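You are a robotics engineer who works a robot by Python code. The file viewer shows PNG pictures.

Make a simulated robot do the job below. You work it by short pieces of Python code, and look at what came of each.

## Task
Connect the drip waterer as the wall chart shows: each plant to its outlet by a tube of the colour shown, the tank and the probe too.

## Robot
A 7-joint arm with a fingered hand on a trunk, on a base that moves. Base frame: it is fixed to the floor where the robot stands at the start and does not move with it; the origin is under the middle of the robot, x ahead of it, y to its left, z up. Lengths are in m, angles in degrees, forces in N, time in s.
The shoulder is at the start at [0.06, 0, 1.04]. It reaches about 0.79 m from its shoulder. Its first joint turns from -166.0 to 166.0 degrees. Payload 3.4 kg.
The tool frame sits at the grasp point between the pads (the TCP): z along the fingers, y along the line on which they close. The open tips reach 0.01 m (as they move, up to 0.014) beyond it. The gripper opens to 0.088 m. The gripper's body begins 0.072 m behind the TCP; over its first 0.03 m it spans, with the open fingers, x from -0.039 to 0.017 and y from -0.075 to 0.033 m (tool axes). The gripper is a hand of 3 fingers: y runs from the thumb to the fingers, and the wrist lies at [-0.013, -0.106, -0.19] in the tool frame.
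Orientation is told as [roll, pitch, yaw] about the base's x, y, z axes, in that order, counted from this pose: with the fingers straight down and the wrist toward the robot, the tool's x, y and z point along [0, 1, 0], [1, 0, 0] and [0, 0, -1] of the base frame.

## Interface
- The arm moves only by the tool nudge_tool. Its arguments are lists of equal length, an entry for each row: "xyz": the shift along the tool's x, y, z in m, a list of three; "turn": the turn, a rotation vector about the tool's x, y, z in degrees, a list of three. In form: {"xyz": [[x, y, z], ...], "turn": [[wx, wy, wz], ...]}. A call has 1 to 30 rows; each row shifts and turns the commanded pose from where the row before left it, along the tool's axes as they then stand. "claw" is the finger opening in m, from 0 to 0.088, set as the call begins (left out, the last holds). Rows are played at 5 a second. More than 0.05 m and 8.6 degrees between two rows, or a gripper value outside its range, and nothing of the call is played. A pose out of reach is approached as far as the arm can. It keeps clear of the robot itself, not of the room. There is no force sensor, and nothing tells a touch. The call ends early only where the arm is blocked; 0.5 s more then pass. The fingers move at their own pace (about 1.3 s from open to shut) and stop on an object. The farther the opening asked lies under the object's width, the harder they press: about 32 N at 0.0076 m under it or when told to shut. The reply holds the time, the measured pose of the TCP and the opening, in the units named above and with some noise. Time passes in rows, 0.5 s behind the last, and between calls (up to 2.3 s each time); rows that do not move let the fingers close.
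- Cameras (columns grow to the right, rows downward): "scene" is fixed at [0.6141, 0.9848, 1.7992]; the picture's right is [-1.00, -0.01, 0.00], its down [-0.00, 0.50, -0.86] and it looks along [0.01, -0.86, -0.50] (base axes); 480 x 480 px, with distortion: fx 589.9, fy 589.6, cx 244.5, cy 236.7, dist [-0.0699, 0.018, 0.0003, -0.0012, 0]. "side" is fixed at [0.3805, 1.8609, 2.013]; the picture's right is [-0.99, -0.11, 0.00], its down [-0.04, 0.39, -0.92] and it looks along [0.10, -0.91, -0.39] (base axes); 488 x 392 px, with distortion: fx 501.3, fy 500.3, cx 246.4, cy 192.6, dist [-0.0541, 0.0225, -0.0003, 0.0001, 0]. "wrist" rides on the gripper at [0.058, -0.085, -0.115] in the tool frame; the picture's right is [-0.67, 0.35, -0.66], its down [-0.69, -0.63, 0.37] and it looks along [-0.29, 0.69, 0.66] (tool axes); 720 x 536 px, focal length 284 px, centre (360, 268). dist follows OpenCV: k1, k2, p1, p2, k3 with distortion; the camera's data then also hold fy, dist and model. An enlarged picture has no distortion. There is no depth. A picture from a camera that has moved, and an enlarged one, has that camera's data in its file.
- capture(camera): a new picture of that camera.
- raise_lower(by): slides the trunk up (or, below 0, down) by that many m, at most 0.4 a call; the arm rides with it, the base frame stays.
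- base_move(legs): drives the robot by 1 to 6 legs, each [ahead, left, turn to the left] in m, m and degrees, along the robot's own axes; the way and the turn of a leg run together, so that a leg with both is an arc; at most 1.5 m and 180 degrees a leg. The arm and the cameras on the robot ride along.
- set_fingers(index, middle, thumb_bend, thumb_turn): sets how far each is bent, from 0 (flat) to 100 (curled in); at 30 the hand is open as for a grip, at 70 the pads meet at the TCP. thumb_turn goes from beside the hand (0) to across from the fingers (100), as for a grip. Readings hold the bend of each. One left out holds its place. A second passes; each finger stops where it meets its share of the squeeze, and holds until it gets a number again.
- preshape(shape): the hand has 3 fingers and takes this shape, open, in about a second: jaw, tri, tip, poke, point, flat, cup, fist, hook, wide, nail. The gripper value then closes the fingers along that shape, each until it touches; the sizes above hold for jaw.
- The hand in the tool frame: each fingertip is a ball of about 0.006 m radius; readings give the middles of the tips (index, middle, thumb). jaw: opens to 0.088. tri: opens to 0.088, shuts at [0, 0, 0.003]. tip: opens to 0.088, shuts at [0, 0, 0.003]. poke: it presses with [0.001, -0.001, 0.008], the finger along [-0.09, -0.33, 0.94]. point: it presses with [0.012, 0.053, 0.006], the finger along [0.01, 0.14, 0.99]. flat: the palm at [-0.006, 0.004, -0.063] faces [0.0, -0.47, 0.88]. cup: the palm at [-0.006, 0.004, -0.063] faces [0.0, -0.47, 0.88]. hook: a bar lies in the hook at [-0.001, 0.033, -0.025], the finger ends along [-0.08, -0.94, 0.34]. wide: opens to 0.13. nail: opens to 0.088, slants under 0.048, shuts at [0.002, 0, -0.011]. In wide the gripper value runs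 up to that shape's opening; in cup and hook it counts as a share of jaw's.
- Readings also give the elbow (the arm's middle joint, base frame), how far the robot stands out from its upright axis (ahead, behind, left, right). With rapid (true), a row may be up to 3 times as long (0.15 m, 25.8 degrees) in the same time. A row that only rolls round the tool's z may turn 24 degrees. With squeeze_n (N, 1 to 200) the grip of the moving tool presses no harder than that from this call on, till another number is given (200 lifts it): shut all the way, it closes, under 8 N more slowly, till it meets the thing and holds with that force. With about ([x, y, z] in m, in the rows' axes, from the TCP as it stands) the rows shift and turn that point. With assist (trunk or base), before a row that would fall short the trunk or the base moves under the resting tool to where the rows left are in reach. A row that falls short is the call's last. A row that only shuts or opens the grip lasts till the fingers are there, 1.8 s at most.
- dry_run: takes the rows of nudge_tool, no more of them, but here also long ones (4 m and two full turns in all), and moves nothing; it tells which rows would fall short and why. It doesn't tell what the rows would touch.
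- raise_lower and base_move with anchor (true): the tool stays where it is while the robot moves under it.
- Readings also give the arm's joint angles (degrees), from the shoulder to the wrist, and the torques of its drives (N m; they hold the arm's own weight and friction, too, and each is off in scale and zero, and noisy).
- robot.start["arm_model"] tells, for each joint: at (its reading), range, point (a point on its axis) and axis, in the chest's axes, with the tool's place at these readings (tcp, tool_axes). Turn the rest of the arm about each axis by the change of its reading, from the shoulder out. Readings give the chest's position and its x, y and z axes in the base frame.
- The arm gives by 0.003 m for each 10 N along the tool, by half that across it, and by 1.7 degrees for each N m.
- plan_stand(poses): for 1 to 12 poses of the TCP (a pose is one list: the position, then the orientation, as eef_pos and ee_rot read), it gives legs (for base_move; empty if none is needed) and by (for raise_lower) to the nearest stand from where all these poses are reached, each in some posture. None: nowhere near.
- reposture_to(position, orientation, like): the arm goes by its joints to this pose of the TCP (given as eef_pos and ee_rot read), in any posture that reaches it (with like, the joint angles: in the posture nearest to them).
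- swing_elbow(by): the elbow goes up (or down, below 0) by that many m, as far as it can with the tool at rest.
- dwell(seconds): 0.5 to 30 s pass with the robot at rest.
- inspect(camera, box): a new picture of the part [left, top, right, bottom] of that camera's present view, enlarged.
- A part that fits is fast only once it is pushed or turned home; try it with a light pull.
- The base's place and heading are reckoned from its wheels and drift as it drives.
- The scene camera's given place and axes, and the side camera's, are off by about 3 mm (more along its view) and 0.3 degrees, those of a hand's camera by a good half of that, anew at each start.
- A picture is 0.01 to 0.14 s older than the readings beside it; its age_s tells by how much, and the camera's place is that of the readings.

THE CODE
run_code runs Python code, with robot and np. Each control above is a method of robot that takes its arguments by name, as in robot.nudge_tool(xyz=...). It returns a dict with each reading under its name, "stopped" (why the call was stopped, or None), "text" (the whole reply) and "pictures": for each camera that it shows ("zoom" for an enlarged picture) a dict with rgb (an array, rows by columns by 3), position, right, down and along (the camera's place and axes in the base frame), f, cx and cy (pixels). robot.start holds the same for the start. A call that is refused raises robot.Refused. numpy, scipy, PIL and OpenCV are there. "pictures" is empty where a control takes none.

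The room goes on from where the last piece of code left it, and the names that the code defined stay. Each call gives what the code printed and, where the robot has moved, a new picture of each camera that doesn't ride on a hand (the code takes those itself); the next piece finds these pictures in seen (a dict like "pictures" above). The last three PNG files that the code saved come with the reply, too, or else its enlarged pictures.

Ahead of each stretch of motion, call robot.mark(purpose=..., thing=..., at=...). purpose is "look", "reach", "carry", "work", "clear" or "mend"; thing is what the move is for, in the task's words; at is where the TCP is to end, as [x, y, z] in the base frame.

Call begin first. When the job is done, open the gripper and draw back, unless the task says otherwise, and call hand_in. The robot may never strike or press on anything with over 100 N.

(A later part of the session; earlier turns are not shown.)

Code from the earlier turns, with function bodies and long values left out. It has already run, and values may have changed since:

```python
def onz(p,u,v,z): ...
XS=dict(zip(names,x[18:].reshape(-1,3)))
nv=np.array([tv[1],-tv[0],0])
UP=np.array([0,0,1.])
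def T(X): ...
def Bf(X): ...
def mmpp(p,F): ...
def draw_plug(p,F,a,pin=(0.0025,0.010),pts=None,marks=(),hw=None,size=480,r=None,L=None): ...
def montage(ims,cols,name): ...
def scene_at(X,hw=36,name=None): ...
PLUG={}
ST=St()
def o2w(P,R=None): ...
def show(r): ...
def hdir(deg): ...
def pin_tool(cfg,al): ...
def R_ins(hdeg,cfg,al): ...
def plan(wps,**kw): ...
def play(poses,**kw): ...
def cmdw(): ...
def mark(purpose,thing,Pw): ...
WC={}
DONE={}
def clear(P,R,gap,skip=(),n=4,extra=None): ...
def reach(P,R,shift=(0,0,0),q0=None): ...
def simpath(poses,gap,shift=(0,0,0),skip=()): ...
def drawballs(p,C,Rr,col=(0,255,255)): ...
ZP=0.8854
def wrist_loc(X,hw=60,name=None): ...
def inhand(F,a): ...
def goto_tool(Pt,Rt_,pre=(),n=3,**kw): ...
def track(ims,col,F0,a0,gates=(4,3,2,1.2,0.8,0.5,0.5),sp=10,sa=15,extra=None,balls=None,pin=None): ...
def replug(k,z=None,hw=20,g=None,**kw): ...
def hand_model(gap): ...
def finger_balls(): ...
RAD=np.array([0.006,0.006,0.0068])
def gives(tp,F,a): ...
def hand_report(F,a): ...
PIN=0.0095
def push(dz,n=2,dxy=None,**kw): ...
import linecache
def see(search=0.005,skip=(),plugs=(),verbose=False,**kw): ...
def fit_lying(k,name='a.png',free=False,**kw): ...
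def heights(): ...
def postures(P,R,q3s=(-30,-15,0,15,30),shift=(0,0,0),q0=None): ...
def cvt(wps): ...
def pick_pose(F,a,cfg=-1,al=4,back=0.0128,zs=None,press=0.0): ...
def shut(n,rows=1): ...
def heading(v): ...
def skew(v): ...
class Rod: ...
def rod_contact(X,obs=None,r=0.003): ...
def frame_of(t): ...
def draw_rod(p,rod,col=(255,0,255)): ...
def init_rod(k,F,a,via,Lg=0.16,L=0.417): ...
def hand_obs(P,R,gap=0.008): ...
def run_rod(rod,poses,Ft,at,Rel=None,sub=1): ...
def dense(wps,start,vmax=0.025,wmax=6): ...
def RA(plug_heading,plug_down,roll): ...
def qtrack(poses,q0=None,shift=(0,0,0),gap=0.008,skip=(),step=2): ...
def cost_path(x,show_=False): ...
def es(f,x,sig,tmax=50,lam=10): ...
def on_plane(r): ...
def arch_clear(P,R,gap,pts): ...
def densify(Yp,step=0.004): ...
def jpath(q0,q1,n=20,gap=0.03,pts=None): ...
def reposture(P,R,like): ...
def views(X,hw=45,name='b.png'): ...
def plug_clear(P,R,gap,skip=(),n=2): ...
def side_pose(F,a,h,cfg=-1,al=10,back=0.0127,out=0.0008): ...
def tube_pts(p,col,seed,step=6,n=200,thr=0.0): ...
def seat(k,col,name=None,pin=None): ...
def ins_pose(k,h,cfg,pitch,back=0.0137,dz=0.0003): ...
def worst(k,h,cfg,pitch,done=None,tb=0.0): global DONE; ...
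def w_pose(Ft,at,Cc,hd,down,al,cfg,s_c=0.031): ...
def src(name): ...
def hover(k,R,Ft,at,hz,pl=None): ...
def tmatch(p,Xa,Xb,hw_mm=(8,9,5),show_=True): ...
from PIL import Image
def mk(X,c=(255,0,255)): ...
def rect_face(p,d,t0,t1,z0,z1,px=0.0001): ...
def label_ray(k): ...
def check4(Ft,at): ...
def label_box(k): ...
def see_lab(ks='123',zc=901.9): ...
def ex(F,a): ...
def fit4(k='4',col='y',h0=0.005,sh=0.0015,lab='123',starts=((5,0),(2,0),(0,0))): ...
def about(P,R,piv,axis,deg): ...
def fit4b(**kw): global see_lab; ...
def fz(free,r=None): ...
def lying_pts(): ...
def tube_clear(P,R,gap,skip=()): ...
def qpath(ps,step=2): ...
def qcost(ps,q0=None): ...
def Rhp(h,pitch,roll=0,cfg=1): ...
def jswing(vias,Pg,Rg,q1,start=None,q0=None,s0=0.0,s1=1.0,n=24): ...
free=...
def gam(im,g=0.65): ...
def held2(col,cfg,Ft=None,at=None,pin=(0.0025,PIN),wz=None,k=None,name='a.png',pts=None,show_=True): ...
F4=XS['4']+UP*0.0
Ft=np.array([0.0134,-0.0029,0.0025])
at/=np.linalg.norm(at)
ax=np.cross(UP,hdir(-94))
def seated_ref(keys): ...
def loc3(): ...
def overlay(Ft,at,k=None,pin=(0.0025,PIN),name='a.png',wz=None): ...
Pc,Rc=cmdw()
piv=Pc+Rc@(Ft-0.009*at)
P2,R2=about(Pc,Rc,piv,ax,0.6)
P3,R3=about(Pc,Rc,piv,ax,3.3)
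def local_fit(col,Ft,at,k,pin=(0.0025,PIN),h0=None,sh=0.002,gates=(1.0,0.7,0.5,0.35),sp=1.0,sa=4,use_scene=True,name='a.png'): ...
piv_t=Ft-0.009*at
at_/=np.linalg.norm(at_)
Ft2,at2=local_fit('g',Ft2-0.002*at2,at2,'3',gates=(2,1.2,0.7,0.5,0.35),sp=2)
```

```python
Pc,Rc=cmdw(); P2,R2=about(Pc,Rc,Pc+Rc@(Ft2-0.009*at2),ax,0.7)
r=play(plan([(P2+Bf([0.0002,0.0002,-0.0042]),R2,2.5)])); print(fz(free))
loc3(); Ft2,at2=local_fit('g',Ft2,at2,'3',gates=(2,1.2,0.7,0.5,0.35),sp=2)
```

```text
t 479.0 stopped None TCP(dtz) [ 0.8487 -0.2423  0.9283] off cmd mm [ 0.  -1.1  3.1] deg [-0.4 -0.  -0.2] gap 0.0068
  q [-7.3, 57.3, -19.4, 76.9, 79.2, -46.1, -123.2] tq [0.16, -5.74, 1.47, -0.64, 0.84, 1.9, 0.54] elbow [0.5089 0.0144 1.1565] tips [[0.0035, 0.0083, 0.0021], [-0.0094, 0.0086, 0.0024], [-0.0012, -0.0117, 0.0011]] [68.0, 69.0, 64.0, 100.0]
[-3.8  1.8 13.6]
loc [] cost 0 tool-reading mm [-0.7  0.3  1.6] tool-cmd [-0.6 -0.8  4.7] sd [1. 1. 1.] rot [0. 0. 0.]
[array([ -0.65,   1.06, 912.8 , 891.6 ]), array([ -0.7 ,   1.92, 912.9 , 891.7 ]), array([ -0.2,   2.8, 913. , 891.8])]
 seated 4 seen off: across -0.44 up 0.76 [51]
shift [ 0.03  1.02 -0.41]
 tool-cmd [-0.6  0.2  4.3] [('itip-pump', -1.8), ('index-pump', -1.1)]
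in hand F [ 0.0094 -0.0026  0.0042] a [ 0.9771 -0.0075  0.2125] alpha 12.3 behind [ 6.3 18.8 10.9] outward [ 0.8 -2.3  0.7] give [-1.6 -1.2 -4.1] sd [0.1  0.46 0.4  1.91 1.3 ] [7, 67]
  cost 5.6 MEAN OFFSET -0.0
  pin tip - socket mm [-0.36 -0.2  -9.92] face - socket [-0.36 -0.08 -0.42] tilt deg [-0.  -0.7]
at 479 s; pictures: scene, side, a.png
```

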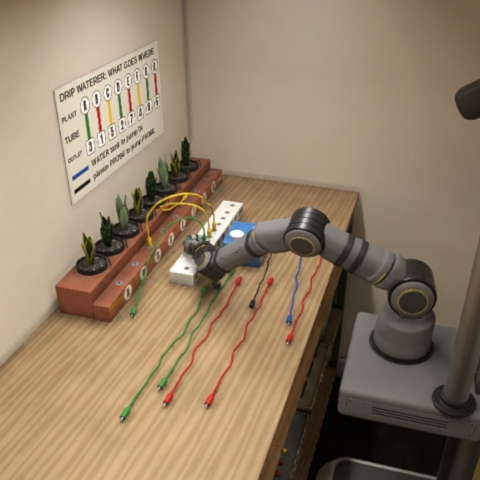

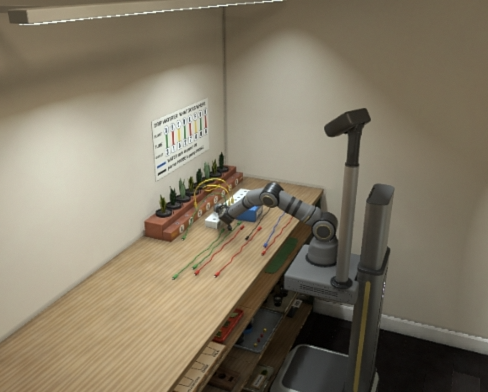

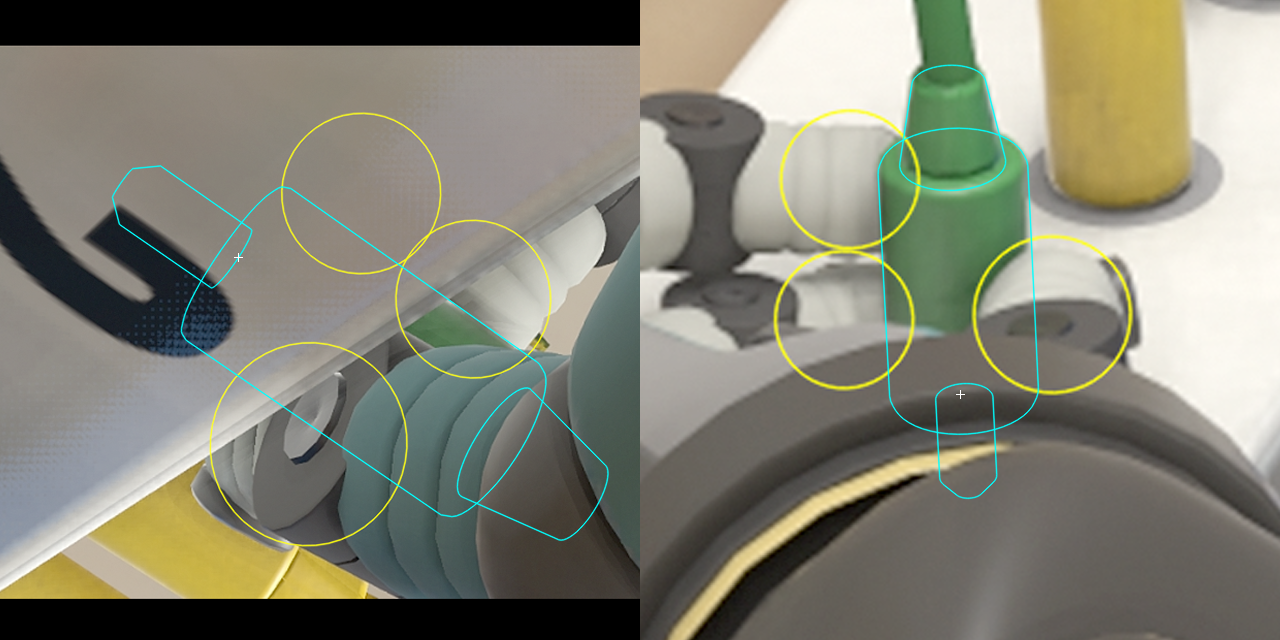

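```python
r=push(-0.0095,n=3,squeeze_n=20); print(fz(free))
loc3(); Ft3,at3=local_fit('g',Ft2+0.003*at2,at2,'3',gates=(2,1.2,0.7,0.5,0.35),sp=2)
ims=[replug(k) for k in ('g1b','g2b','r1b','r2b','g1a','g2a','r1a','r2a')]; montage(ims,4,'b.png')
p=scene_at(Bf([0.88,0.08,0.885]),45); Image.fromarray(p['rgb']).resize((800,800)).save('c.png'); print(T(onz(seen['scene'],134,314,ZP)) if 'onz' in globals() else '')
```

```text
t 480.6 stopped None TCP(dtz) [ 0.849  -0.242   0.9326] off cmd mm [ 0.4 -0.8 -2.1] deg [-0.   0.2 -0. ] gap 0.0066
  q [-7.3, 56.3, -19.3, 77.6, 79.4, -45.7, -123.8] tq [0.08, -13.82, -2.33, -7.03, -0.6, -1.52, -0.01] elbow [0.5032 0.0147 1.1627] tips [[0.0045, 0.0077, 0.0032], [-0.0092, 0.0072, 0.002], [0.0004, -0.0106, 0.0019]] [68.0, 69.0, 64.0, 100.0]
[ 2.9 -1.4 -4.6]
loc [] cost 0 tool-reading mm [-1.4  0.3  0. ] tool-cmd [-1.1 -0.5 -2.1] sd [1. 1. 1.] rot [0. 0. 0.]
[array([ -0.5 ,   1.05, 913.5 , 892.1 ]), array([ -0.85,   1.9 , 913.6 , 892.2 ]), array([ -0.65,   2.77, 913.6 , 892.3 ])]
 seated 4 seen off: across -0.52 up 1.3 [59]
shift [ 0.35  0.5  -0.97]
 tool-cmd [-0.7  0.  -3.1] [('itip-pump', 0.3), ('index-pump', 0.9)]
in hand F [ 0.0126 -0.0025  0.0049] a [0.9759 0.028  0.2164] alpha 12.5 behind [ 8.  21.7 12.8] outward [-0.1 -1.9  0.3] give [-2.  -2.  -5.6] sd [0.13 0.44 0.59 1.91 1.41] [10, 48]
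  cost 4.9 MEAN OFFSET -0.32
  pin tip - socket mm [ -0.25  -0.39 -11.05] face - socket [-0.52 -0.28 -1.56] tilt deg [ 1.6 -0.6]
g1b [ 0.7875 -0.085   0.8852] yaw -81.3 pitch -0.8 [116] 15.6
g2b [ 0.7424 -0.1874  0.8854] yaw -89.5 pitch -0.1 [88] 7.6
r1b [ 0.7101 -0.1499  0.8853] yaw -90.4 pitch -0.3 [120] 7.6
r2b [ 0.627  -0.1702  0.8854] yaw -90.4 pitch -0.1 [85] 3.9
g1a [0.7896 0.3948 0.8854] yaw 91.0 pitch 0.3 [141] 7.2
g2a [0.7524 0.294  0.8855] yaw 86.6 pitch 0.3 [134] 6.6
r1a [0.7224 0.3311 0.8854] yaw 89.4 pitch 0.2 [135] 6.7
r2a [0.6385 0.3111 0.8854] yaw 88.5 pitch 0.2 [132] 5.5
[0.9202 0.0652 0.8854]
at 481 s; pictures: scene, side, a.png, b.png, c.png
```

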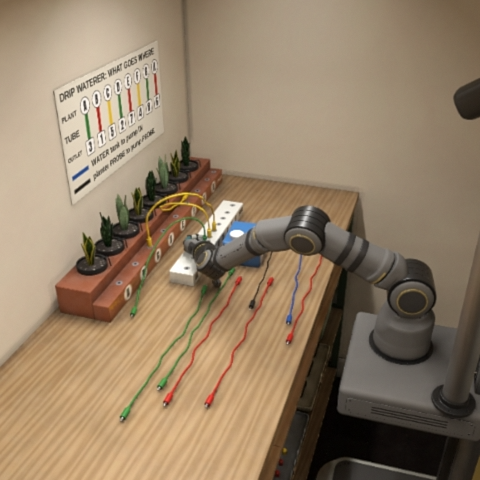

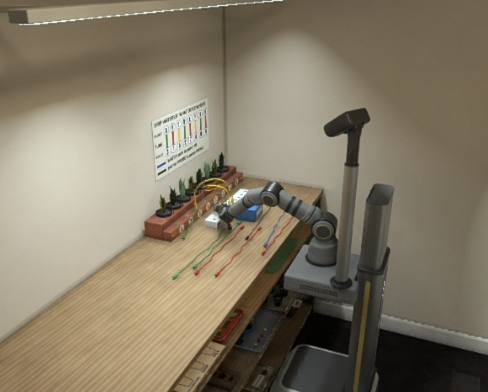

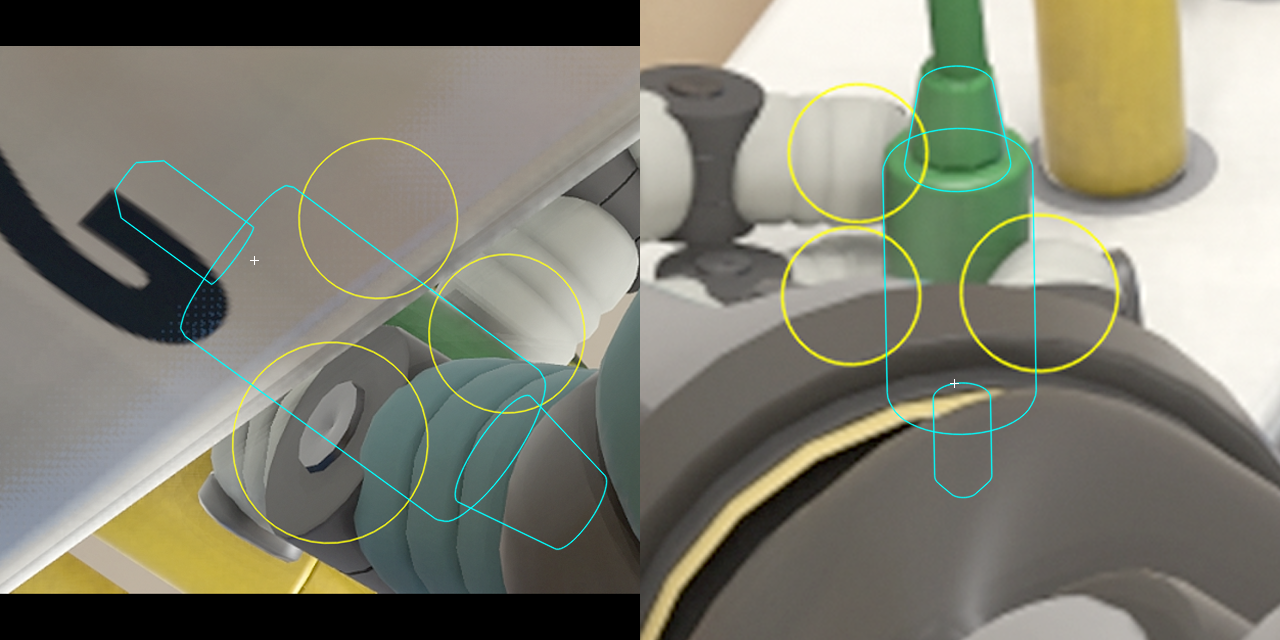

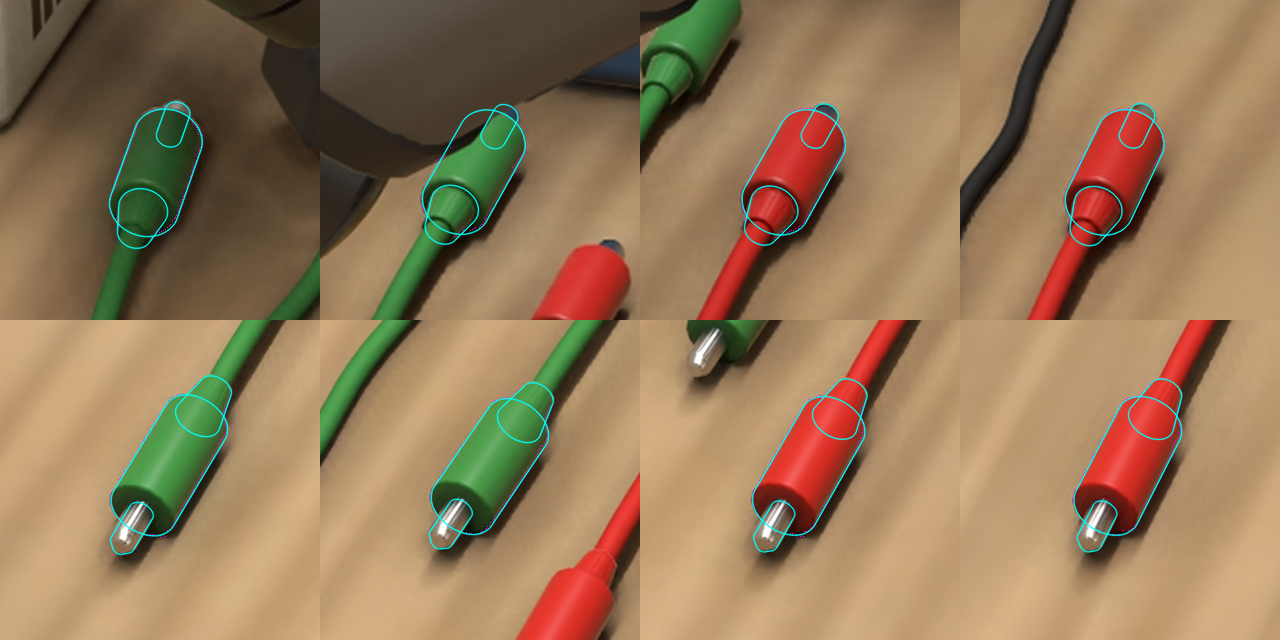

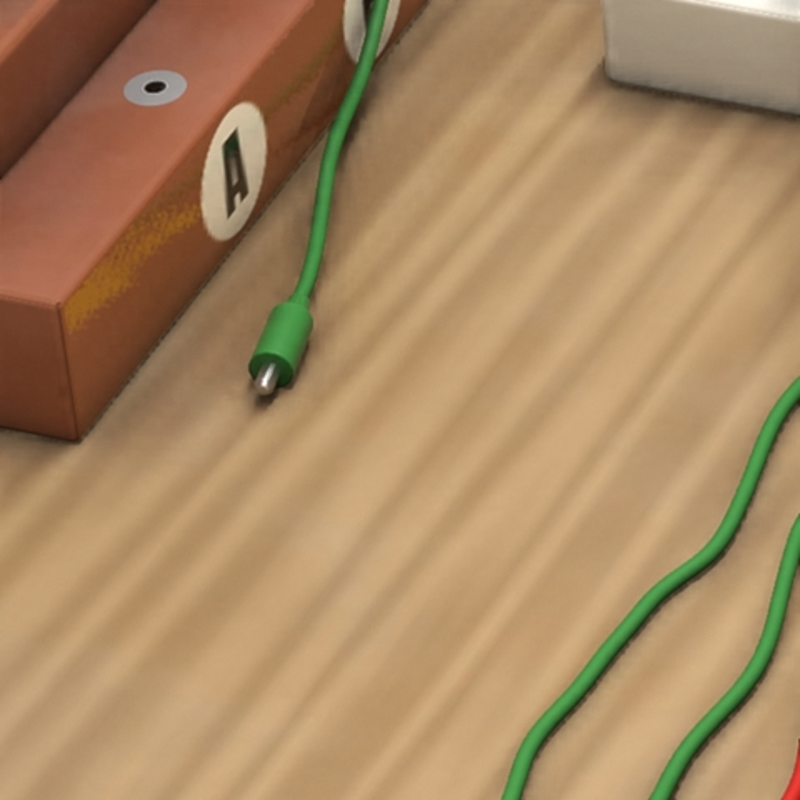

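```python
DONE['3']='g'; PLUG.pop('g3a'); print(src('flat_track')); print(src('free_fit'))
p=scene_at(Bf([0.88,0.08,0.885]),45); F0=onz(p,270*0.6,366*0.6,ZP); B0=onz(p,294*0.6,315*0.6,ZP+0.002); a0=F0-B0; a0/=np.linalg.norm(a0); print(T(F0),heading(a0))
im=replug('g3b',g=(F0,a0),hw=14); F,a=PLUG['g3b']
p=scene_at(F-0.012*a,12); montage([draw_plug(p,F,a,size=640,pin=(0.0025,PIN))],1,'a.png')
for al in(2,):
    Pq,Rq=pick_pose(F,a,1,al,back=0.0133); print(T(Pq),clear(Pq,Rq,0.022,n=4),clear(Pq+UP*0.02,Rq,0.022,n=2),reach(Pq,Rq))
for h in(-70,-60,-50,-40,-30):
    for p_ in (3,6): print(h,p_,worst('A',h,1,p_))
```

```text
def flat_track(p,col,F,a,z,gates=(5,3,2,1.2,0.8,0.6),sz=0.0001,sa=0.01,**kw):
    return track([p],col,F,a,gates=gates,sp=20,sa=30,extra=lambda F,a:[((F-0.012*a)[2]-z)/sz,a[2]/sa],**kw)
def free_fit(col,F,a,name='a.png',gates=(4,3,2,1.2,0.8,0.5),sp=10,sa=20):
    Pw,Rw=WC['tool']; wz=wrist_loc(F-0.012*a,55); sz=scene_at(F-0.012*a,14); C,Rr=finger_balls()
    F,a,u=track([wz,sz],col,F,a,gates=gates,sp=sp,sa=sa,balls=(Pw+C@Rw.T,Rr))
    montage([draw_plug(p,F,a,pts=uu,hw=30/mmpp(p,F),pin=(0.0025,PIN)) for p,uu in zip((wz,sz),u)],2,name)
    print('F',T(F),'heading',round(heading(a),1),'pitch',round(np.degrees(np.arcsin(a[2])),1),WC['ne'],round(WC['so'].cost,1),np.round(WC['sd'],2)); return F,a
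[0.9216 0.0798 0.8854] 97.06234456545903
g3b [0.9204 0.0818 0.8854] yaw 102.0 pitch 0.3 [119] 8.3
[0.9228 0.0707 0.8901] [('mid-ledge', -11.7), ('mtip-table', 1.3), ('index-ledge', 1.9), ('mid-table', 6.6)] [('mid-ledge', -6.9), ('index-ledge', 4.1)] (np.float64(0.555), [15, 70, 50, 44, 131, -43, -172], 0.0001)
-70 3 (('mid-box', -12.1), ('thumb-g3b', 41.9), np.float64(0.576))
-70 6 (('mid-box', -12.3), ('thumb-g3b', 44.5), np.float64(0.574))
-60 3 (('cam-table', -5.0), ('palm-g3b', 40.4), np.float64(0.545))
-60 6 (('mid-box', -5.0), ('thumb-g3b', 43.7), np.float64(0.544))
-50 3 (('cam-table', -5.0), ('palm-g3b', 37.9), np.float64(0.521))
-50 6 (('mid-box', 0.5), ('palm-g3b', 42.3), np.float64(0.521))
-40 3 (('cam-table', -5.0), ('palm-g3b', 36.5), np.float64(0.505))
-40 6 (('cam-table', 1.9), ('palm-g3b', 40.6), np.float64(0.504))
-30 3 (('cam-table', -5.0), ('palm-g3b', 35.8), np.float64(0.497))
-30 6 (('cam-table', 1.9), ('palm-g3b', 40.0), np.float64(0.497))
at 481 s; pictures: a.png
```

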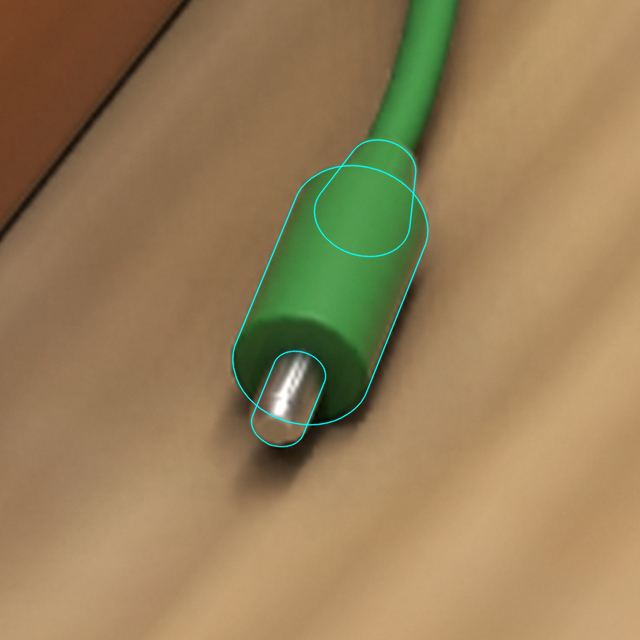

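```python
print(src('hand_model'))
for g in(0.008,0.022,0.035,0.05,0.065,0.08,0.088):
    C,Rr,N=hand_model(g); s=[i for i,n in enumerate(N) if n in('mid','index','mtip','itip')]; low=[i for i in s if C[i,2]+Rr[i]>-0.042]
    i=max(low,key=lambda i:C[i,1]+Rr[i]); print(g,'max y',round(C[i,1]+Rr[i],4),N[i],np.round(C[i],3),'tips',[np.round(C[N.index(n)],4).tolist() for n in('itip','mtip','ttip')])
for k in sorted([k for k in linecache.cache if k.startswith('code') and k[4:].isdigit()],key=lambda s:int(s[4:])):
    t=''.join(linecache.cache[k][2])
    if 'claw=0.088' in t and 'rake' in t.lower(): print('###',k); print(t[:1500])
```

```text
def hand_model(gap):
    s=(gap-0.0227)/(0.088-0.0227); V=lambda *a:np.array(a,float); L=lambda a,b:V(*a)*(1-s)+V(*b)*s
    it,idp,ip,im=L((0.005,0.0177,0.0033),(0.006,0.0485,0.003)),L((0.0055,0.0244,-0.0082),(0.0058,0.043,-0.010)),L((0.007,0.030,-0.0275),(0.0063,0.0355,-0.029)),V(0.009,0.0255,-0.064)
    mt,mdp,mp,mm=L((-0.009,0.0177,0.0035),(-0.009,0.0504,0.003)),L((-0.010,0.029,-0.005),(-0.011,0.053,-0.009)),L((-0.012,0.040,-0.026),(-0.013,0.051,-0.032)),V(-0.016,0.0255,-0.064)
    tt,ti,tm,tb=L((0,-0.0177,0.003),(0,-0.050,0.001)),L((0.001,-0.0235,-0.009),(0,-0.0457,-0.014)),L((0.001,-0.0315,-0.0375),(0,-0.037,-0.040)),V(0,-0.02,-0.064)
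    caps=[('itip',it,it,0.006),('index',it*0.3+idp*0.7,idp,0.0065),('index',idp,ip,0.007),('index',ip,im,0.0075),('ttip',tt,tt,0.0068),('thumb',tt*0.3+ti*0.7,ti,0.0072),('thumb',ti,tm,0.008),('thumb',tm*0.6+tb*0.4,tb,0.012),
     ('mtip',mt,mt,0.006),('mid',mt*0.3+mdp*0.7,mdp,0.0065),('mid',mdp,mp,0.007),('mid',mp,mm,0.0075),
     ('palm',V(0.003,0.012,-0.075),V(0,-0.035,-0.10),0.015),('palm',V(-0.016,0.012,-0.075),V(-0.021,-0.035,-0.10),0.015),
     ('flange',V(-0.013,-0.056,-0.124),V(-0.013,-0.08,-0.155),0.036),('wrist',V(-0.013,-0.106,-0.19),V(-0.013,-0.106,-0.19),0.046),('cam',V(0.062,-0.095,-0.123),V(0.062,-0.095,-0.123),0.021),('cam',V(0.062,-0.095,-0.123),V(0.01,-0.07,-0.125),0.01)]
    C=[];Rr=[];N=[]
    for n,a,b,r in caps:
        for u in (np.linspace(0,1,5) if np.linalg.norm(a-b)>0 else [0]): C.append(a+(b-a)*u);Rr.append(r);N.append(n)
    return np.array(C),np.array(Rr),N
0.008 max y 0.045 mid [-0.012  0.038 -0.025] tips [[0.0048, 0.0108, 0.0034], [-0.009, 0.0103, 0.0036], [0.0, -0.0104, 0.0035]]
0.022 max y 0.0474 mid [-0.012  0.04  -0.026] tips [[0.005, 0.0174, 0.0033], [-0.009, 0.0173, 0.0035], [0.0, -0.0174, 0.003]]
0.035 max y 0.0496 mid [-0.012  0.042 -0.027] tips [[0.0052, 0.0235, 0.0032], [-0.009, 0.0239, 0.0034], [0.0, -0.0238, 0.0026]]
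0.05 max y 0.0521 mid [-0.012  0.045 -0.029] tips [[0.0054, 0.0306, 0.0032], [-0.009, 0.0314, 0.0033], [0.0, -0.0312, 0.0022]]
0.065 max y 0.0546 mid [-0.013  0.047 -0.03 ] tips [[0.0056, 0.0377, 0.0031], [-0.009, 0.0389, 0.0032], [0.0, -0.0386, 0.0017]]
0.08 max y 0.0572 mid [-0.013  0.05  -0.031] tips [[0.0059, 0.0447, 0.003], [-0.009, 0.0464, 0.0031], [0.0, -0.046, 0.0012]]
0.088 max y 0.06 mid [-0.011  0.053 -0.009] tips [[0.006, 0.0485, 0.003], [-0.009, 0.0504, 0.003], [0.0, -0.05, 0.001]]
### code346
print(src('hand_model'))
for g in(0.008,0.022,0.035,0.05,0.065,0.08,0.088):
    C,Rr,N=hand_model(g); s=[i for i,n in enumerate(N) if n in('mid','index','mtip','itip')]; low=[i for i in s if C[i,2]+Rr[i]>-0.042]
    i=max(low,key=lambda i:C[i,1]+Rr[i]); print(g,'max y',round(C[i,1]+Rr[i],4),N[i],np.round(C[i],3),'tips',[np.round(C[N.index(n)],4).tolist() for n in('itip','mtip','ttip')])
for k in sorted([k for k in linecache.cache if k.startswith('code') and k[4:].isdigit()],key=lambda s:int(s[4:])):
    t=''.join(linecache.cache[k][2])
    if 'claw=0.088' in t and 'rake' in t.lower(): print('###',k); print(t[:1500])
at 481 s; pictures: none, as the robot has not moved
```

```python
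F,a=PLUG['g3b']; a2=hdir(103); M=F-0.012*a; M2=M-hdir(13)*0.0205; F2=M2+0.012*a2
Pq,Rq=pick_pose(F2,a2,1,2.5,back=0.0133,press=-0.0003); print(T(Pq),clear(Pq,Rq,0.056,n=3),clear(Pq,Rq,0.022,n=3),plug_clear(Pq+UP*0.003,Rq,0.056))
for q in postures(Pq,Rq)[:8]: print(np.round(q))
Pi,Ri=ins_pose('A',-40,1,7); print('A')
for q in postures(Pi,Ri)[:6]: print(np.round(q))
```

```text
[0.9028 0.066  0.8905] [('mtip-table', 1.8), ('mid-ledge', 2.5), ('mid-table', 8.4)] [('mtip-table', 1.6), ('mid-table', 6.9), ('mid-ledge', 8.2)] [('itip-g3b', 1.0), ('thumb-g1b', 135.1)]
[-18.  58. -30.  57.  51.  39. -36.]
[-10.  56. -15.  57.  34.  35. -29.]
[ -3.  55.   0.  57.  15.  33. -20.]
[  5.  56.  15.  57.  -4.  32. -10.]
[ 12.  58.  30.  57. -24.  34.   0.]
[ -18.   58.  -30.   57. -129.  -39.  144.]
[ -10.   56.  -15.   57. -146.  -35.  151.]
A
[ -8.  58.   0.  71.  18. -35. -99.]
[-17.  59. -15.  71.  19. -33. -88.]
[   2.   59.   15.   71.   16.  -37. -111.]
[-26.  63. -30.  71.  20. -31. -75.]
[  11.   63.   30.   71.   13.  -39. -122.]
[  -8.   58.    0.   71. -162.   35.   81.]
at 481 s; pictures: none, as the robot has not moved
```

```python
Pw,Rw=WC['tool']; Pc,Rc=cmdw(); Ph=Pq+UP*0.024-hdir(13)*0.002; q1=[q for q in postures(Ph,Rq,q3s=(-8,)) if q[5]>0][0]; print(q1)
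vias=[(0.06,Pc-UP*0.001),(0.2,Pc-hdir(-94)*0.03+UP*0.008),(0.45,Bf([0.83,-0.12,0.975])),(0.72,Bf([0.86,0.02,0.965])),(0.88,Ph+UP*0.018-nv*0.006)]
sw=jswing(vias,Ph,Rq,q1,start=(Pc,Rc),s0=0.2,s1=0.88); sw[0]=sw[0][:2]+(1.5,); sw[-1]=sw[-1][:2]+(1.0,)
ps=plan(sw,vmax=0.035,wmax=7); qc=qcost(ps); sp_=simpath(ps,0.056); print(qc,sp_); SKIP=()
print(min([plug_clear(*o2w(*p),0.056)[0] for p in ps],key=lambda x:x[1]))
if qc[0]<20 and sp_[1][0][1]>0 and len(ps)<=30:
    mark('reach','green tube, other plug, for plant A',Pq)
    r=play(ps,claw=0.056,squeeze_n=7); free=np.array(r['joint torques'])
    Pw,Rw=see(); print('tool-target',np.round(T(Pw-Ph)*1000,1),heights())
    montage([replug('g3b'),],1,'b.png'); F,a=fit_lying('g3b')
```

```text
[ -6.7483  52.606   -8.      56.97    23.7296  36.3211 -23.2442]
(np.float64(13.553882087706157), np.float64(448.17113194637716), np.float64(4.222590020687523), 9.015749134408221e-05, [-21, 58, -38, 57, 56, 43, -36]) (19, [('itip-pump', 2.2), ('index-pump', 3.4), ('cam-table', 6.8), ('mid-ledge', 7.6), ('ttip-pump', 7.7)], [-21, 58, -38, 57, 56, 43, -36], 0.0001)
('cam-g1b', 8.9)
t 486.6 stopped None TCP(dtz) [0.9    0.0659 0.9134] off cmd mm [-0.9  0.3 -1.1] deg [-0.1 -0.  -0.1] gap 0.0536
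  q [-20.6, 57.5, -36.4, 56.6, 54.8, 43.0, -35.4] tq [0.23, -12.5, -1.73, -5.99, 0.13, -0.35, 0.03] elbow [0.4987 0.0616 1.1607] tips [[0.0045, 0.0331, 0.003], [-0.0102, 0.0339, 0.0029], [0.0003, -0.0345, 0.0021]] [45.0, 45.0, 47.0, 99.0]
loc [] cost 0 tool-reading mm [-0.1 -0.5 -0.4] tool-cmd [-1.  -0.2 -1.5] sd [1. 1. 1.] rot [0. 0. 0.]
tool-target [-1.  -0.2 -1.5] [31.1 30.5 32.2]
g3b [0.9205 0.0819 0.8854] yaw 101.9 pitch 0.2 [120] 10.0
g3b moved mm [ 0.2 -1.6 -0.1] deg 0.8 [150] 8.6
at 487 s; pictures: scene, side, b.png, a.png
```

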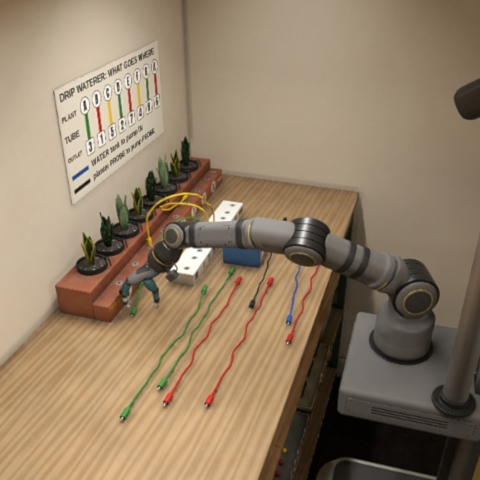

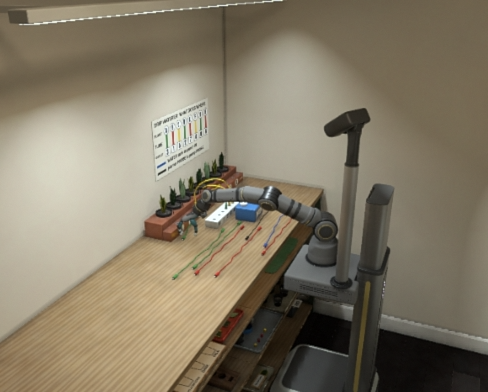

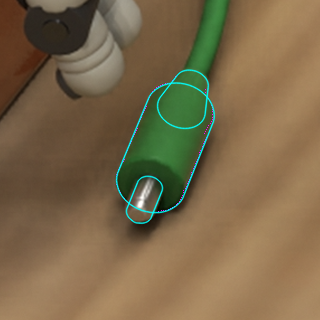

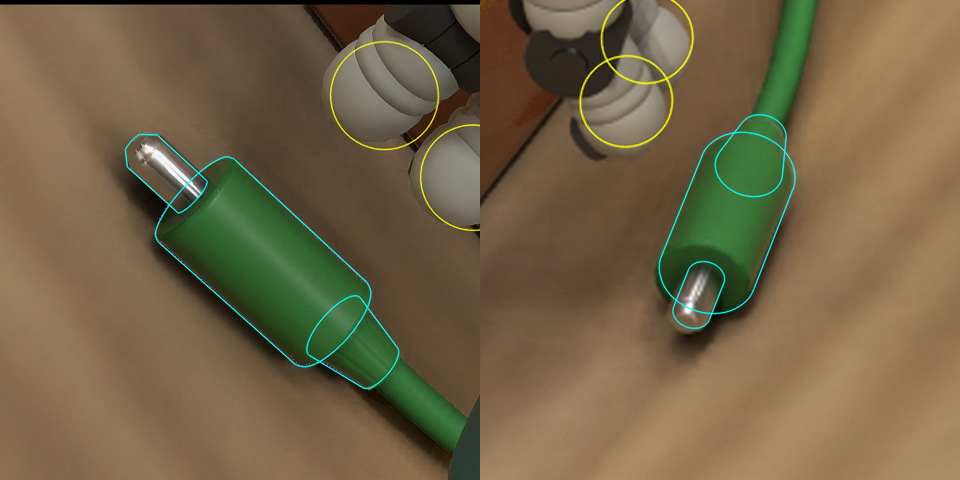

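```python
Pw,Rw=see(plugs=('g3b',),verbose=True)
r=goto_tool(Pq+UP*0.0008+hdir(13)*0.0005,Rq,pre=[(Pq+UP*0.012+hdir(13)*0.0008,Rq,1.5)],n=2.5); print(fz(free))
r=robot.nudge_tool(xyz=[[0,0,0]],turn=[[0,0,0]],claw=0.02,squeeze_n=7); ST.last=r; show(r); print(fz(free))
Pw,Rw=see(); print(heights()); 
F,a=PLUG['g3b']; PLUG['g3b']=(F-hdir(13)*0.016,a); F,a=fit_lying('g3b'); print(inhand(F,a),heading(a))
```

```text
g3b 0.187 [150] 12.0 [ 0.3 -2.  -0.1] 1.1 True
loc ['pg3b'] cost 0.4 tool-reading mm [-0.1  0.8 -0.7] tool-cmd [-1.   1.2 -1.7] sd [0.89 0.63 1.18] rot [ 0.01 -0.    0.01]
t 488.2 stopped None TCP(dtz) [0.9036 0.0633 0.8933] off cmd mm [-0.7 -1.6  0.3] deg [-0.1  0.  -0.2] gap 0.0536
  q [-19.5, 59.7, -34.8, 56.2, 55.6, 40.9, -36.7] tq [-0.03, -12.81, -1.39, -6.1, 0.22, -0.42, 0.04] elbow [0.5028 0.0548 1.1529] tips [[0.0045, 0.0331, 0.003], [-0.0102, 0.0339, 0.0029], [0.0003, -0.0345, 0.0021]] [45.0, 45.0, 47.0, 99.0]
[-0.6 -0.5 -0.1]
t 490.1 stopped None TCP(dtz) [0.9035 0.0634 0.8932] off cmd mm [-0.8 -1.6  0.2] deg [-0.1  0.  -0.2] gap 0.021
  q [-19.5, 59.7, -34.8, 56.2, 55.6, 40.9, -36.8] tq [0.21, -12.31, -1.75, -6.06, 0.15, -0.34, 0.05] elbow [0.5028 0.0548 1.1529] tips [[0.0044, 0.015, 0.0032], [-0.0101, 0.0161, 0.0031], [-0.0001, -0.0146, 0.0018]] [62.0, 61.0, 60.0, 100.0]
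[-0.1 -0.1  0.2]
loc [] cost 0 tool-reading mm [-1.2 -0.2 -0.9] tool-cmd [-2.  -1.8 -0.6] sd [1. 1. 1.] rot [0. 0. 0.]
[10.3  9.8 11.7]
g3b moved mm [-4.2 -3.4  0.1] deg 9.1 [101] 3.0
(array([0.0115, 0.0011, 0.0073]), array([ 0.9892, -0.1426,  0.0341])) 110.98552594252075
at 490 s; pictures: scene, side, a.png
```

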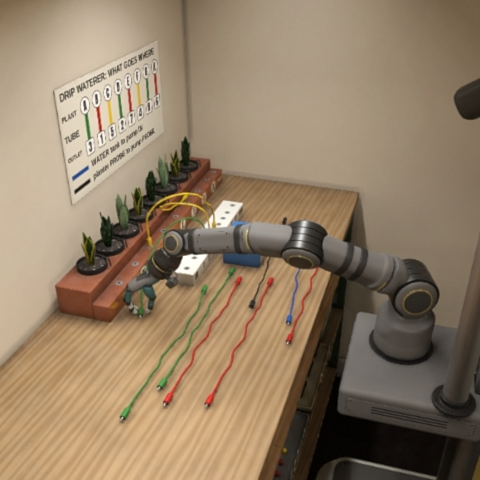

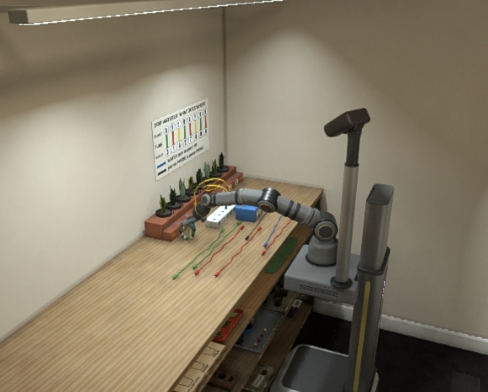

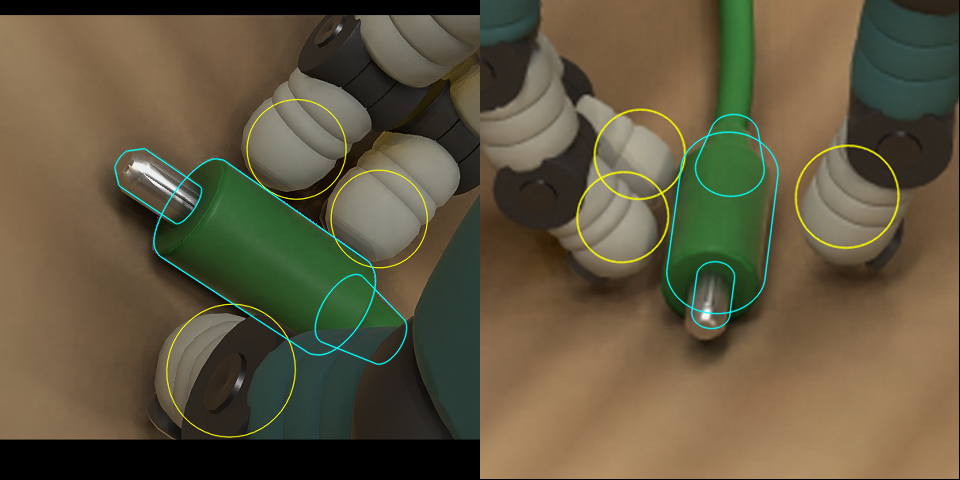

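```python
Pc,Rc=cmdw(); P2,R2=about(Pc,Rc,Pc,UP,6); free=np.array(ST.last['joint torques'])
r=play(plan([(P2-UP*0.0022+hdir(19)*0.0015-hdir(109)*0.0003,R2,2)])); print(fz(free))
Pw,Rw=see(plugs=()); print(heights()); PLUG['g3b']=(F,a)
montage([replug('g3b',hw=12)],1,'b.png'); Pw,Rw=see(plugs=('g3b',),verbose=True); print(heights(),inhand(*PLUG['g3b']))
```

```text
t 491.5 stopped None TCP(dtz) [0.9061 0.0639 0.8894] off cmd mm [ 0.2 -1.3 -1.4] deg [-0.2  0.2 -0. ] gap 0.021
  q [-16.1, 61.2, -31.8, 52.3, 56.2, 44.0, -43.1] tq [0.57, -12.11, -1.11, -6.8, 0.21, -0.16, 0.03] elbow [0.5069 0.0458 1.1414] tips [[0.0051, 0.0159, 0.0036], [-0.0101, 0.0161, 0.0031], [-0.0001, -0.016, 0.0018]] [61.0, 61.0, 60.0, 100.0]
[ 0.7 -0.3 -0.1]
loc [] cost 0 tool-reading mm [-1.5 -0.4  0.1] tool-cmd [-1.2 -1.7 -1.3] sd [1. 1. 1.] rot [0. 0. 0.]
[7.1 6.9 8.9]
g3b [0.9012 0.0779 0.8854] yaw 111.0 pitch 0.2 [114] 9.2
g3b 0.157 [93] 10.1 [-0.7 -2.7  0. ] 0.8 True
loc ['pg3b'] cost 1.3 tool-reading mm [-1.4  1.9 -0.3] tool-cmd [-1.2  0.6 -1.7] sd [0.9  0.61 1.18] rot [ 0. -0. -0.]
[6.6 6.5 8.5] (array([0.0125, 0.0007, 0.0041]), array([ 0.9986, -0.0371,  0.0382]))
at 492 s; pictures: scene, side, b.png
```

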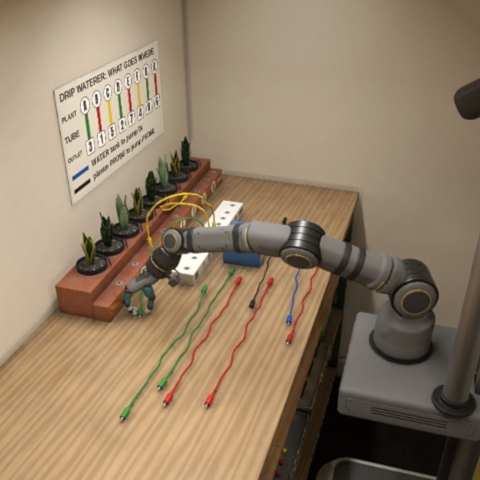

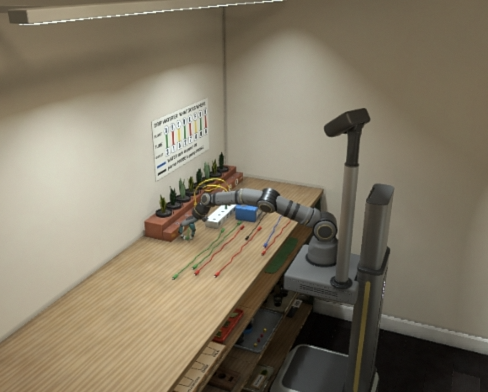

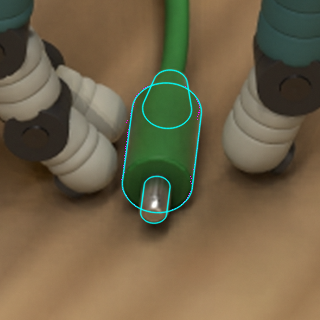

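```python
Ft0,at0=inhand(*PLUG['g3b']); shut(7); shut(14); print(fz(free))
Pw,Rw=see(); Ft,at=held2('g',1,Ft0,at0)
```

```text
t 492.8 stopped None TCP(dtz) [0.9059 0.0639 0.8896] off cmd mm [ 0.1 -1.2 -1.2] deg [-0.2  0.2 -0. ] gap 0.0103
  q [-16.1, 61.2, -31.8, 52.3, 56.2, 44.0, -43.1] tq [0.07, -12.35, -1.12, -6.28, 0.18, -0.24, 0.06] elbow [0.5069 0.0458 1.1414] tips [[0.0051, 0.0099, 0.0027], [-0.0097, 0.0102, 0.0028], [-0.0001, -0.0106, 0.0025]] [67.0, 66.0, 65.0, 100.0]
t 493.5 stopped None TCP(dtz) [0.9059 0.0639 0.8897] off cmd mm [ 0.1 -1.2 -1.1] deg [-0.2  0.2 -0. ] gap 0.0087
  q [-16.1, 61.2, -31.8, 52.3, 56.1, 44.0, -43.1] tq [0.05, -12.5, -1.26, -6.12, 0.18, -0.22, 0.06] elbow [0.508  0.0461 1.141 ] tips [[0.0056, 0.0091, 0.0034], [-0.0094, 0.009, 0.0029], [0.001, -0.0115, 0.0024]] [68.0, 67.0, 65.0, 100.0]
[ 0.5 -0.4 -0.2]
loc [] cost 0 tool-reading mm [-1.4 -0.3  0.1] tool-cmd [-1.3 -1.6 -1. ] sd [1. 1. 1.] rot [0. 0. 0.]
in hand F [ 0.0128 -0.0029  0.0028] a [ 0.9986 -0.0528 -0.0103] alpha -0.6 behind [ 7.8 22.8 11.3] outward [-0.5  0.2  0.6] give [-0.9 -1.8 -4.1] sd [0.33 0.16 0.43 1.37 2.74] [96]
  cost 12.6 MEAN OFFSET 0.2
at 494 s; pictures: scene, side, a.png
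```

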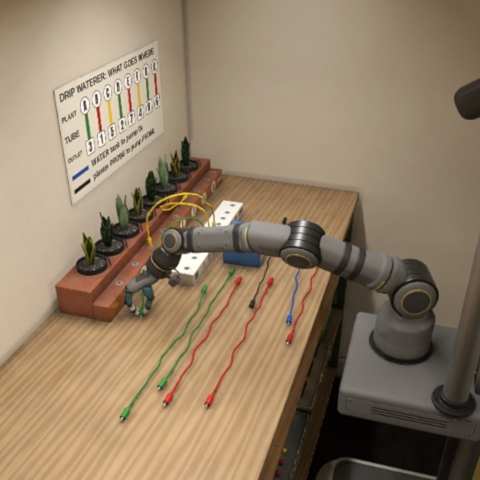

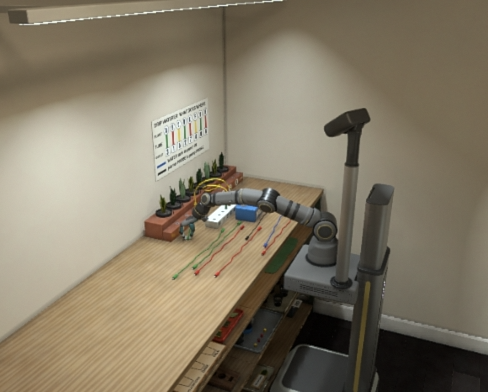

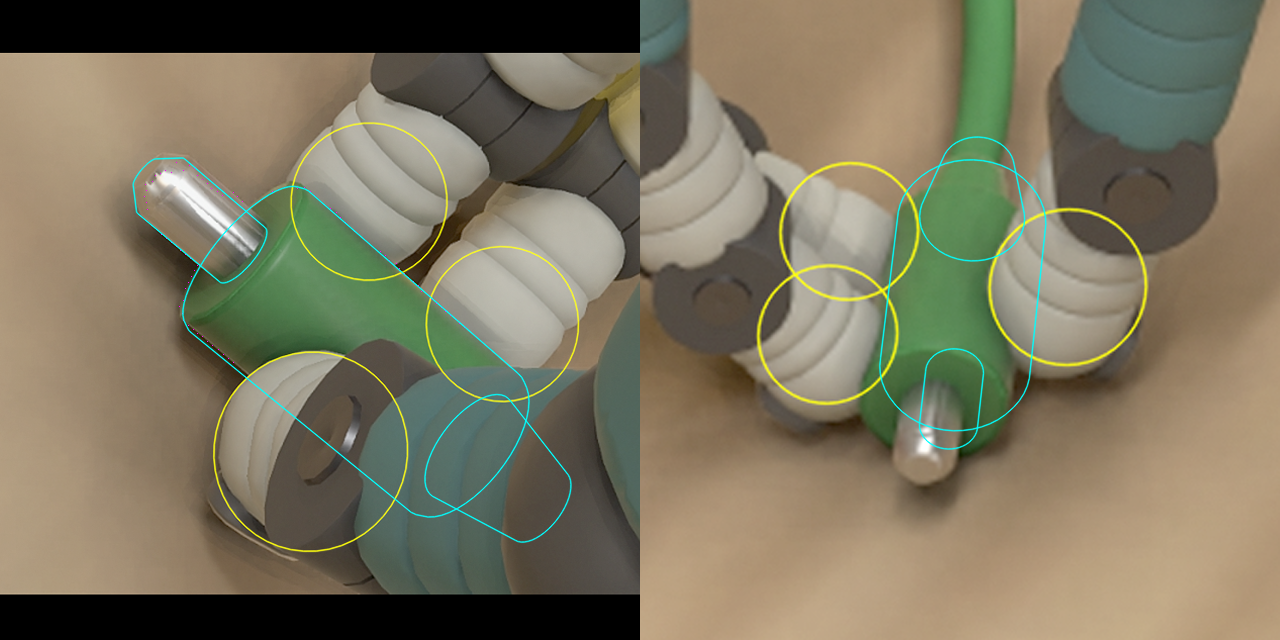

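```python
Ft=np.array([0.0130,-0.0025,0.0032]); at=np.array([0.999,-0.025,0.025]); at/=np.linalg.norm(at); PLUG.pop('g3b')
for h in(-45,-38,-30,-20):
    P,R=ins_pose('A',h,1,7.5,dz=-0.002); print(h,clear(P,R,0.008,n=5),tube_clear(P,R,0.008))
Ri=R_ins(-36,1,5.5); Ph=hover('A',Ri,Ft,at,0.006); Pw,Rw=WC['tool']; q1=[q for q in postures(Ph,Ri,q3s=(-20,)) if q[5]<0][0]; print(q1)
vias=[(0.1,Pw+UP*0.012),(0.45,Bf([0.895,0.055,0.95])),(0.8,Ph+UP*0.018-hdir(-36)*0.02),(0.9,Ph+UP*0.008-hdir(-36)*0.003)]
sw=jswing(vias,Ph,Ri,q1,s0=0.1,s1=0.85); sw[-1]=sw[-1][:2]+(1.5,)
ps=plan(cvt(sw),vmax=0.025,wmax=6); qc=qcost(ps); sp_=simpath(ps,0.008); print(qc,sp_); qpath(ps,3)
```

```text
-45 [('index-ledge', -1.0), ('itip-ledge', -0.9), ('thumb-ledge', 2.1), ('cam-table', 3.1), ('ttip-ledge', 3.1)] ('g1b', 'cam', np.float64(39.5))
-38 [('index-ledge', -1.0), ('itip-ledge', -0.9), ('thumb-ledge', 2.1), ('cam-table', 3.1), ('ttip-ledge', 3.1)] ('g1b', 'cam', np.float64(34.4))
-30 [('index-ledge', -1.0), ('itip-ledge', -0.9), ('thumb-ledge', 2.1), ('cam-table', 3.1), ('ttip-ledge', 3.1)] ('g1b', 'cam', np.float64(31.5))
-20 [('index-ledge', -1.0), ('itip-ledge', -0.9), ('thumb-ledge', 2.1), ('cam-table', 3.1), ('ttip-ledge', 3.1)] ('g1b', 'cam', np.float64(31.9))
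[-18.5081  58.3814 -20.      72.6539   8.861  -33.6838 -76.6133]
(np.float64(5.907549614603489), np.float64(308.4070062099747), np.float64(2.4685048598157815), 9.588757578880364e-05, [-11, 57, -9, 72, 8, -34, -86]) (20, [('mid-pots', 3.2), ('mid-box', 4.6), ('mtip-pots', 5.8), ('itip-box', 5.8), ('mid-ledge', 7.6)], [-11, 57, -9, 72, 8, -34, -86], 0.0001)
0 [0.906 0.065 0.9  ] [-16  60 -32  53  56  44 -43] 0.0001 dq 1 ('mid-ledge', 7.6) ('flange-g1b', 139.9)
3 [0.901 0.061 0.925] [-25  50 -34  69  53  29 -54] 0.0 dq 5 ('mid-ledge', 25.6) ('thumb-g1b', 147.0)
6 [0.897 0.058 0.946] [-30  43 -33  80  50  13 -67] 0.0 dq 5 ('mid-ledge', 41.5) ('thumb-g1b', 147.7)
9 [0.915 0.052 0.958] [-25  42 -22  83  45  -2 -81] 0.0 dq 5 ('itip-ledge', 38.1) ('thumb-g1b', 157.4)
12 [0.941 0.044 0.968] [-17  44 -11  81  29 -17 -85] 0.0 dq 6 ('itip-ledge', 28.7) ('cam-g1b', 136.3)
15 [0.968 0.037 0.977] [-13  50  -8  78  14 -30 -85] 0.0 dq 5 ('mid-pots', 18.5) ('cam-g1b', 101.8)
18 [0.984 0.025 0.961] [-11  57  -9  72   8 -34 -86] 0.0 dq 0 ('mid-pots', 3.5) ('cam-g1b', 80.0)
19 [0.985 0.025 0.96 ] [-11  57  -9  72   8 -34 -86] 0.0 dq 0 ('mid-pots', 3.2) ('cam-g1b', 79.7)
at 494 s; pictures: none, as the robot has not moved
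```

```python
hA=-28; Ri=R_ins(hA,1,5.5); Ph=hover('A',Ri,Ft,at,0.006); q1=[q for q in postures(Ph,Ri,q3s=(-15,)) if q[5]<0][0]; print(q1)
vias=[(0.1,Pw+UP*0.012),(0.45,Bf([0.895,0.055,0.95])),(0.8,Ph+UP*0.014-hdir(hA)*0.02),(0.9,Ph+UP*0.007-hdir(hA)*0.003)]
sw=jswing(vias,Ph,Ri,q1,s0=0.1,s1=0.85); sw[-1]=sw[-1][:2]+(1.5,)
ps=plan(cvt(sw),vmax=0.025,wmax=6); qc=qcost(ps); sp_=simpath(ps,0.008); print(qc,sp_)
if qc[0]<15 and sp_[1][0][1]>3:
    mark('carry','green tube to plant A',ins_pose('A',hA,1,7)[0])
    r=play(ps); free=np.array(r['joint torques'])
    Pw,Rw=see(); print('tool-target',np.round(T(Pw-Ph)*1000,1))
    Ft2,at2=held2('g',1,Ft,at,k='A'); views(XS['A']+UP*0.012,hw=20)
```

```text
[-12.1203  56.7436 -15.      74.2023 -10.3642 -37.4114 -66.2771]
(np.float64(8.14510538329388), np.float64(368.47028450980315), np.float64(2.302235913189848), 9.015501132767624e-05, [2, 56, 7, 74, -12, -35, -83]) (20, [('mid-pots', 6.7), ('mtip-pots', 7.1), ('itip-box', 7.3), ('mtip-box', 7.3), ('mid-ledge', 7.6)], [2, 56, 7, 74, -12, -35, -83], 0.0001)
t 497.8 stopped None TCP(dtz) [0.9847 0.0258 0.9604] off cmd mm [0.5 0.6 0.7] deg [ 0.1 -0.   0. ] gap 0.0084
  q [2.1, 56.4, 7.1, 73.1, -12.5, -35.0, -82.7] tq [0.4, -12.05, 0.98, -7.18, -0.05, -0.91, 0.08] elbow [ 0.5051 -0.0065  1.1588] tips [[0.0056, 0.0091, 0.0034], [-0.0094, 0.009, 0.0029], [0.001, -0.0115, 0.0024]] [68.0, 67.0, 65.0, 100.0]
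loc [] cost 0 tool-reading mm [-0.8 -1.1  0.7] tool-cmd [-0.3 -0.5  1.4] sd [1. 1. 1.] rot [0. 0. 0.]
tool-target [1.  1.  2.4]
in hand F [ 0.0123 -0.0013  0.0049] a [0.9968 0.0549 0.0585] alpha 3.4 behind [ 6.2 21.2 12. ] outward [1.1 0.7 1.8] give [-1.7 -1.  -3.6] sd [0.5  0.09 0.17 0.78 2.45] [94]
  cost 6.9 MEAN OFFSET 1.38
  pin tip - socket mm [3.83 1.92 8.87] face - socket [ 3.87  1.23 18.35] tilt deg [-0.2  4.2]
at 498 s; pictures: scene, side, a.png, b.png
```

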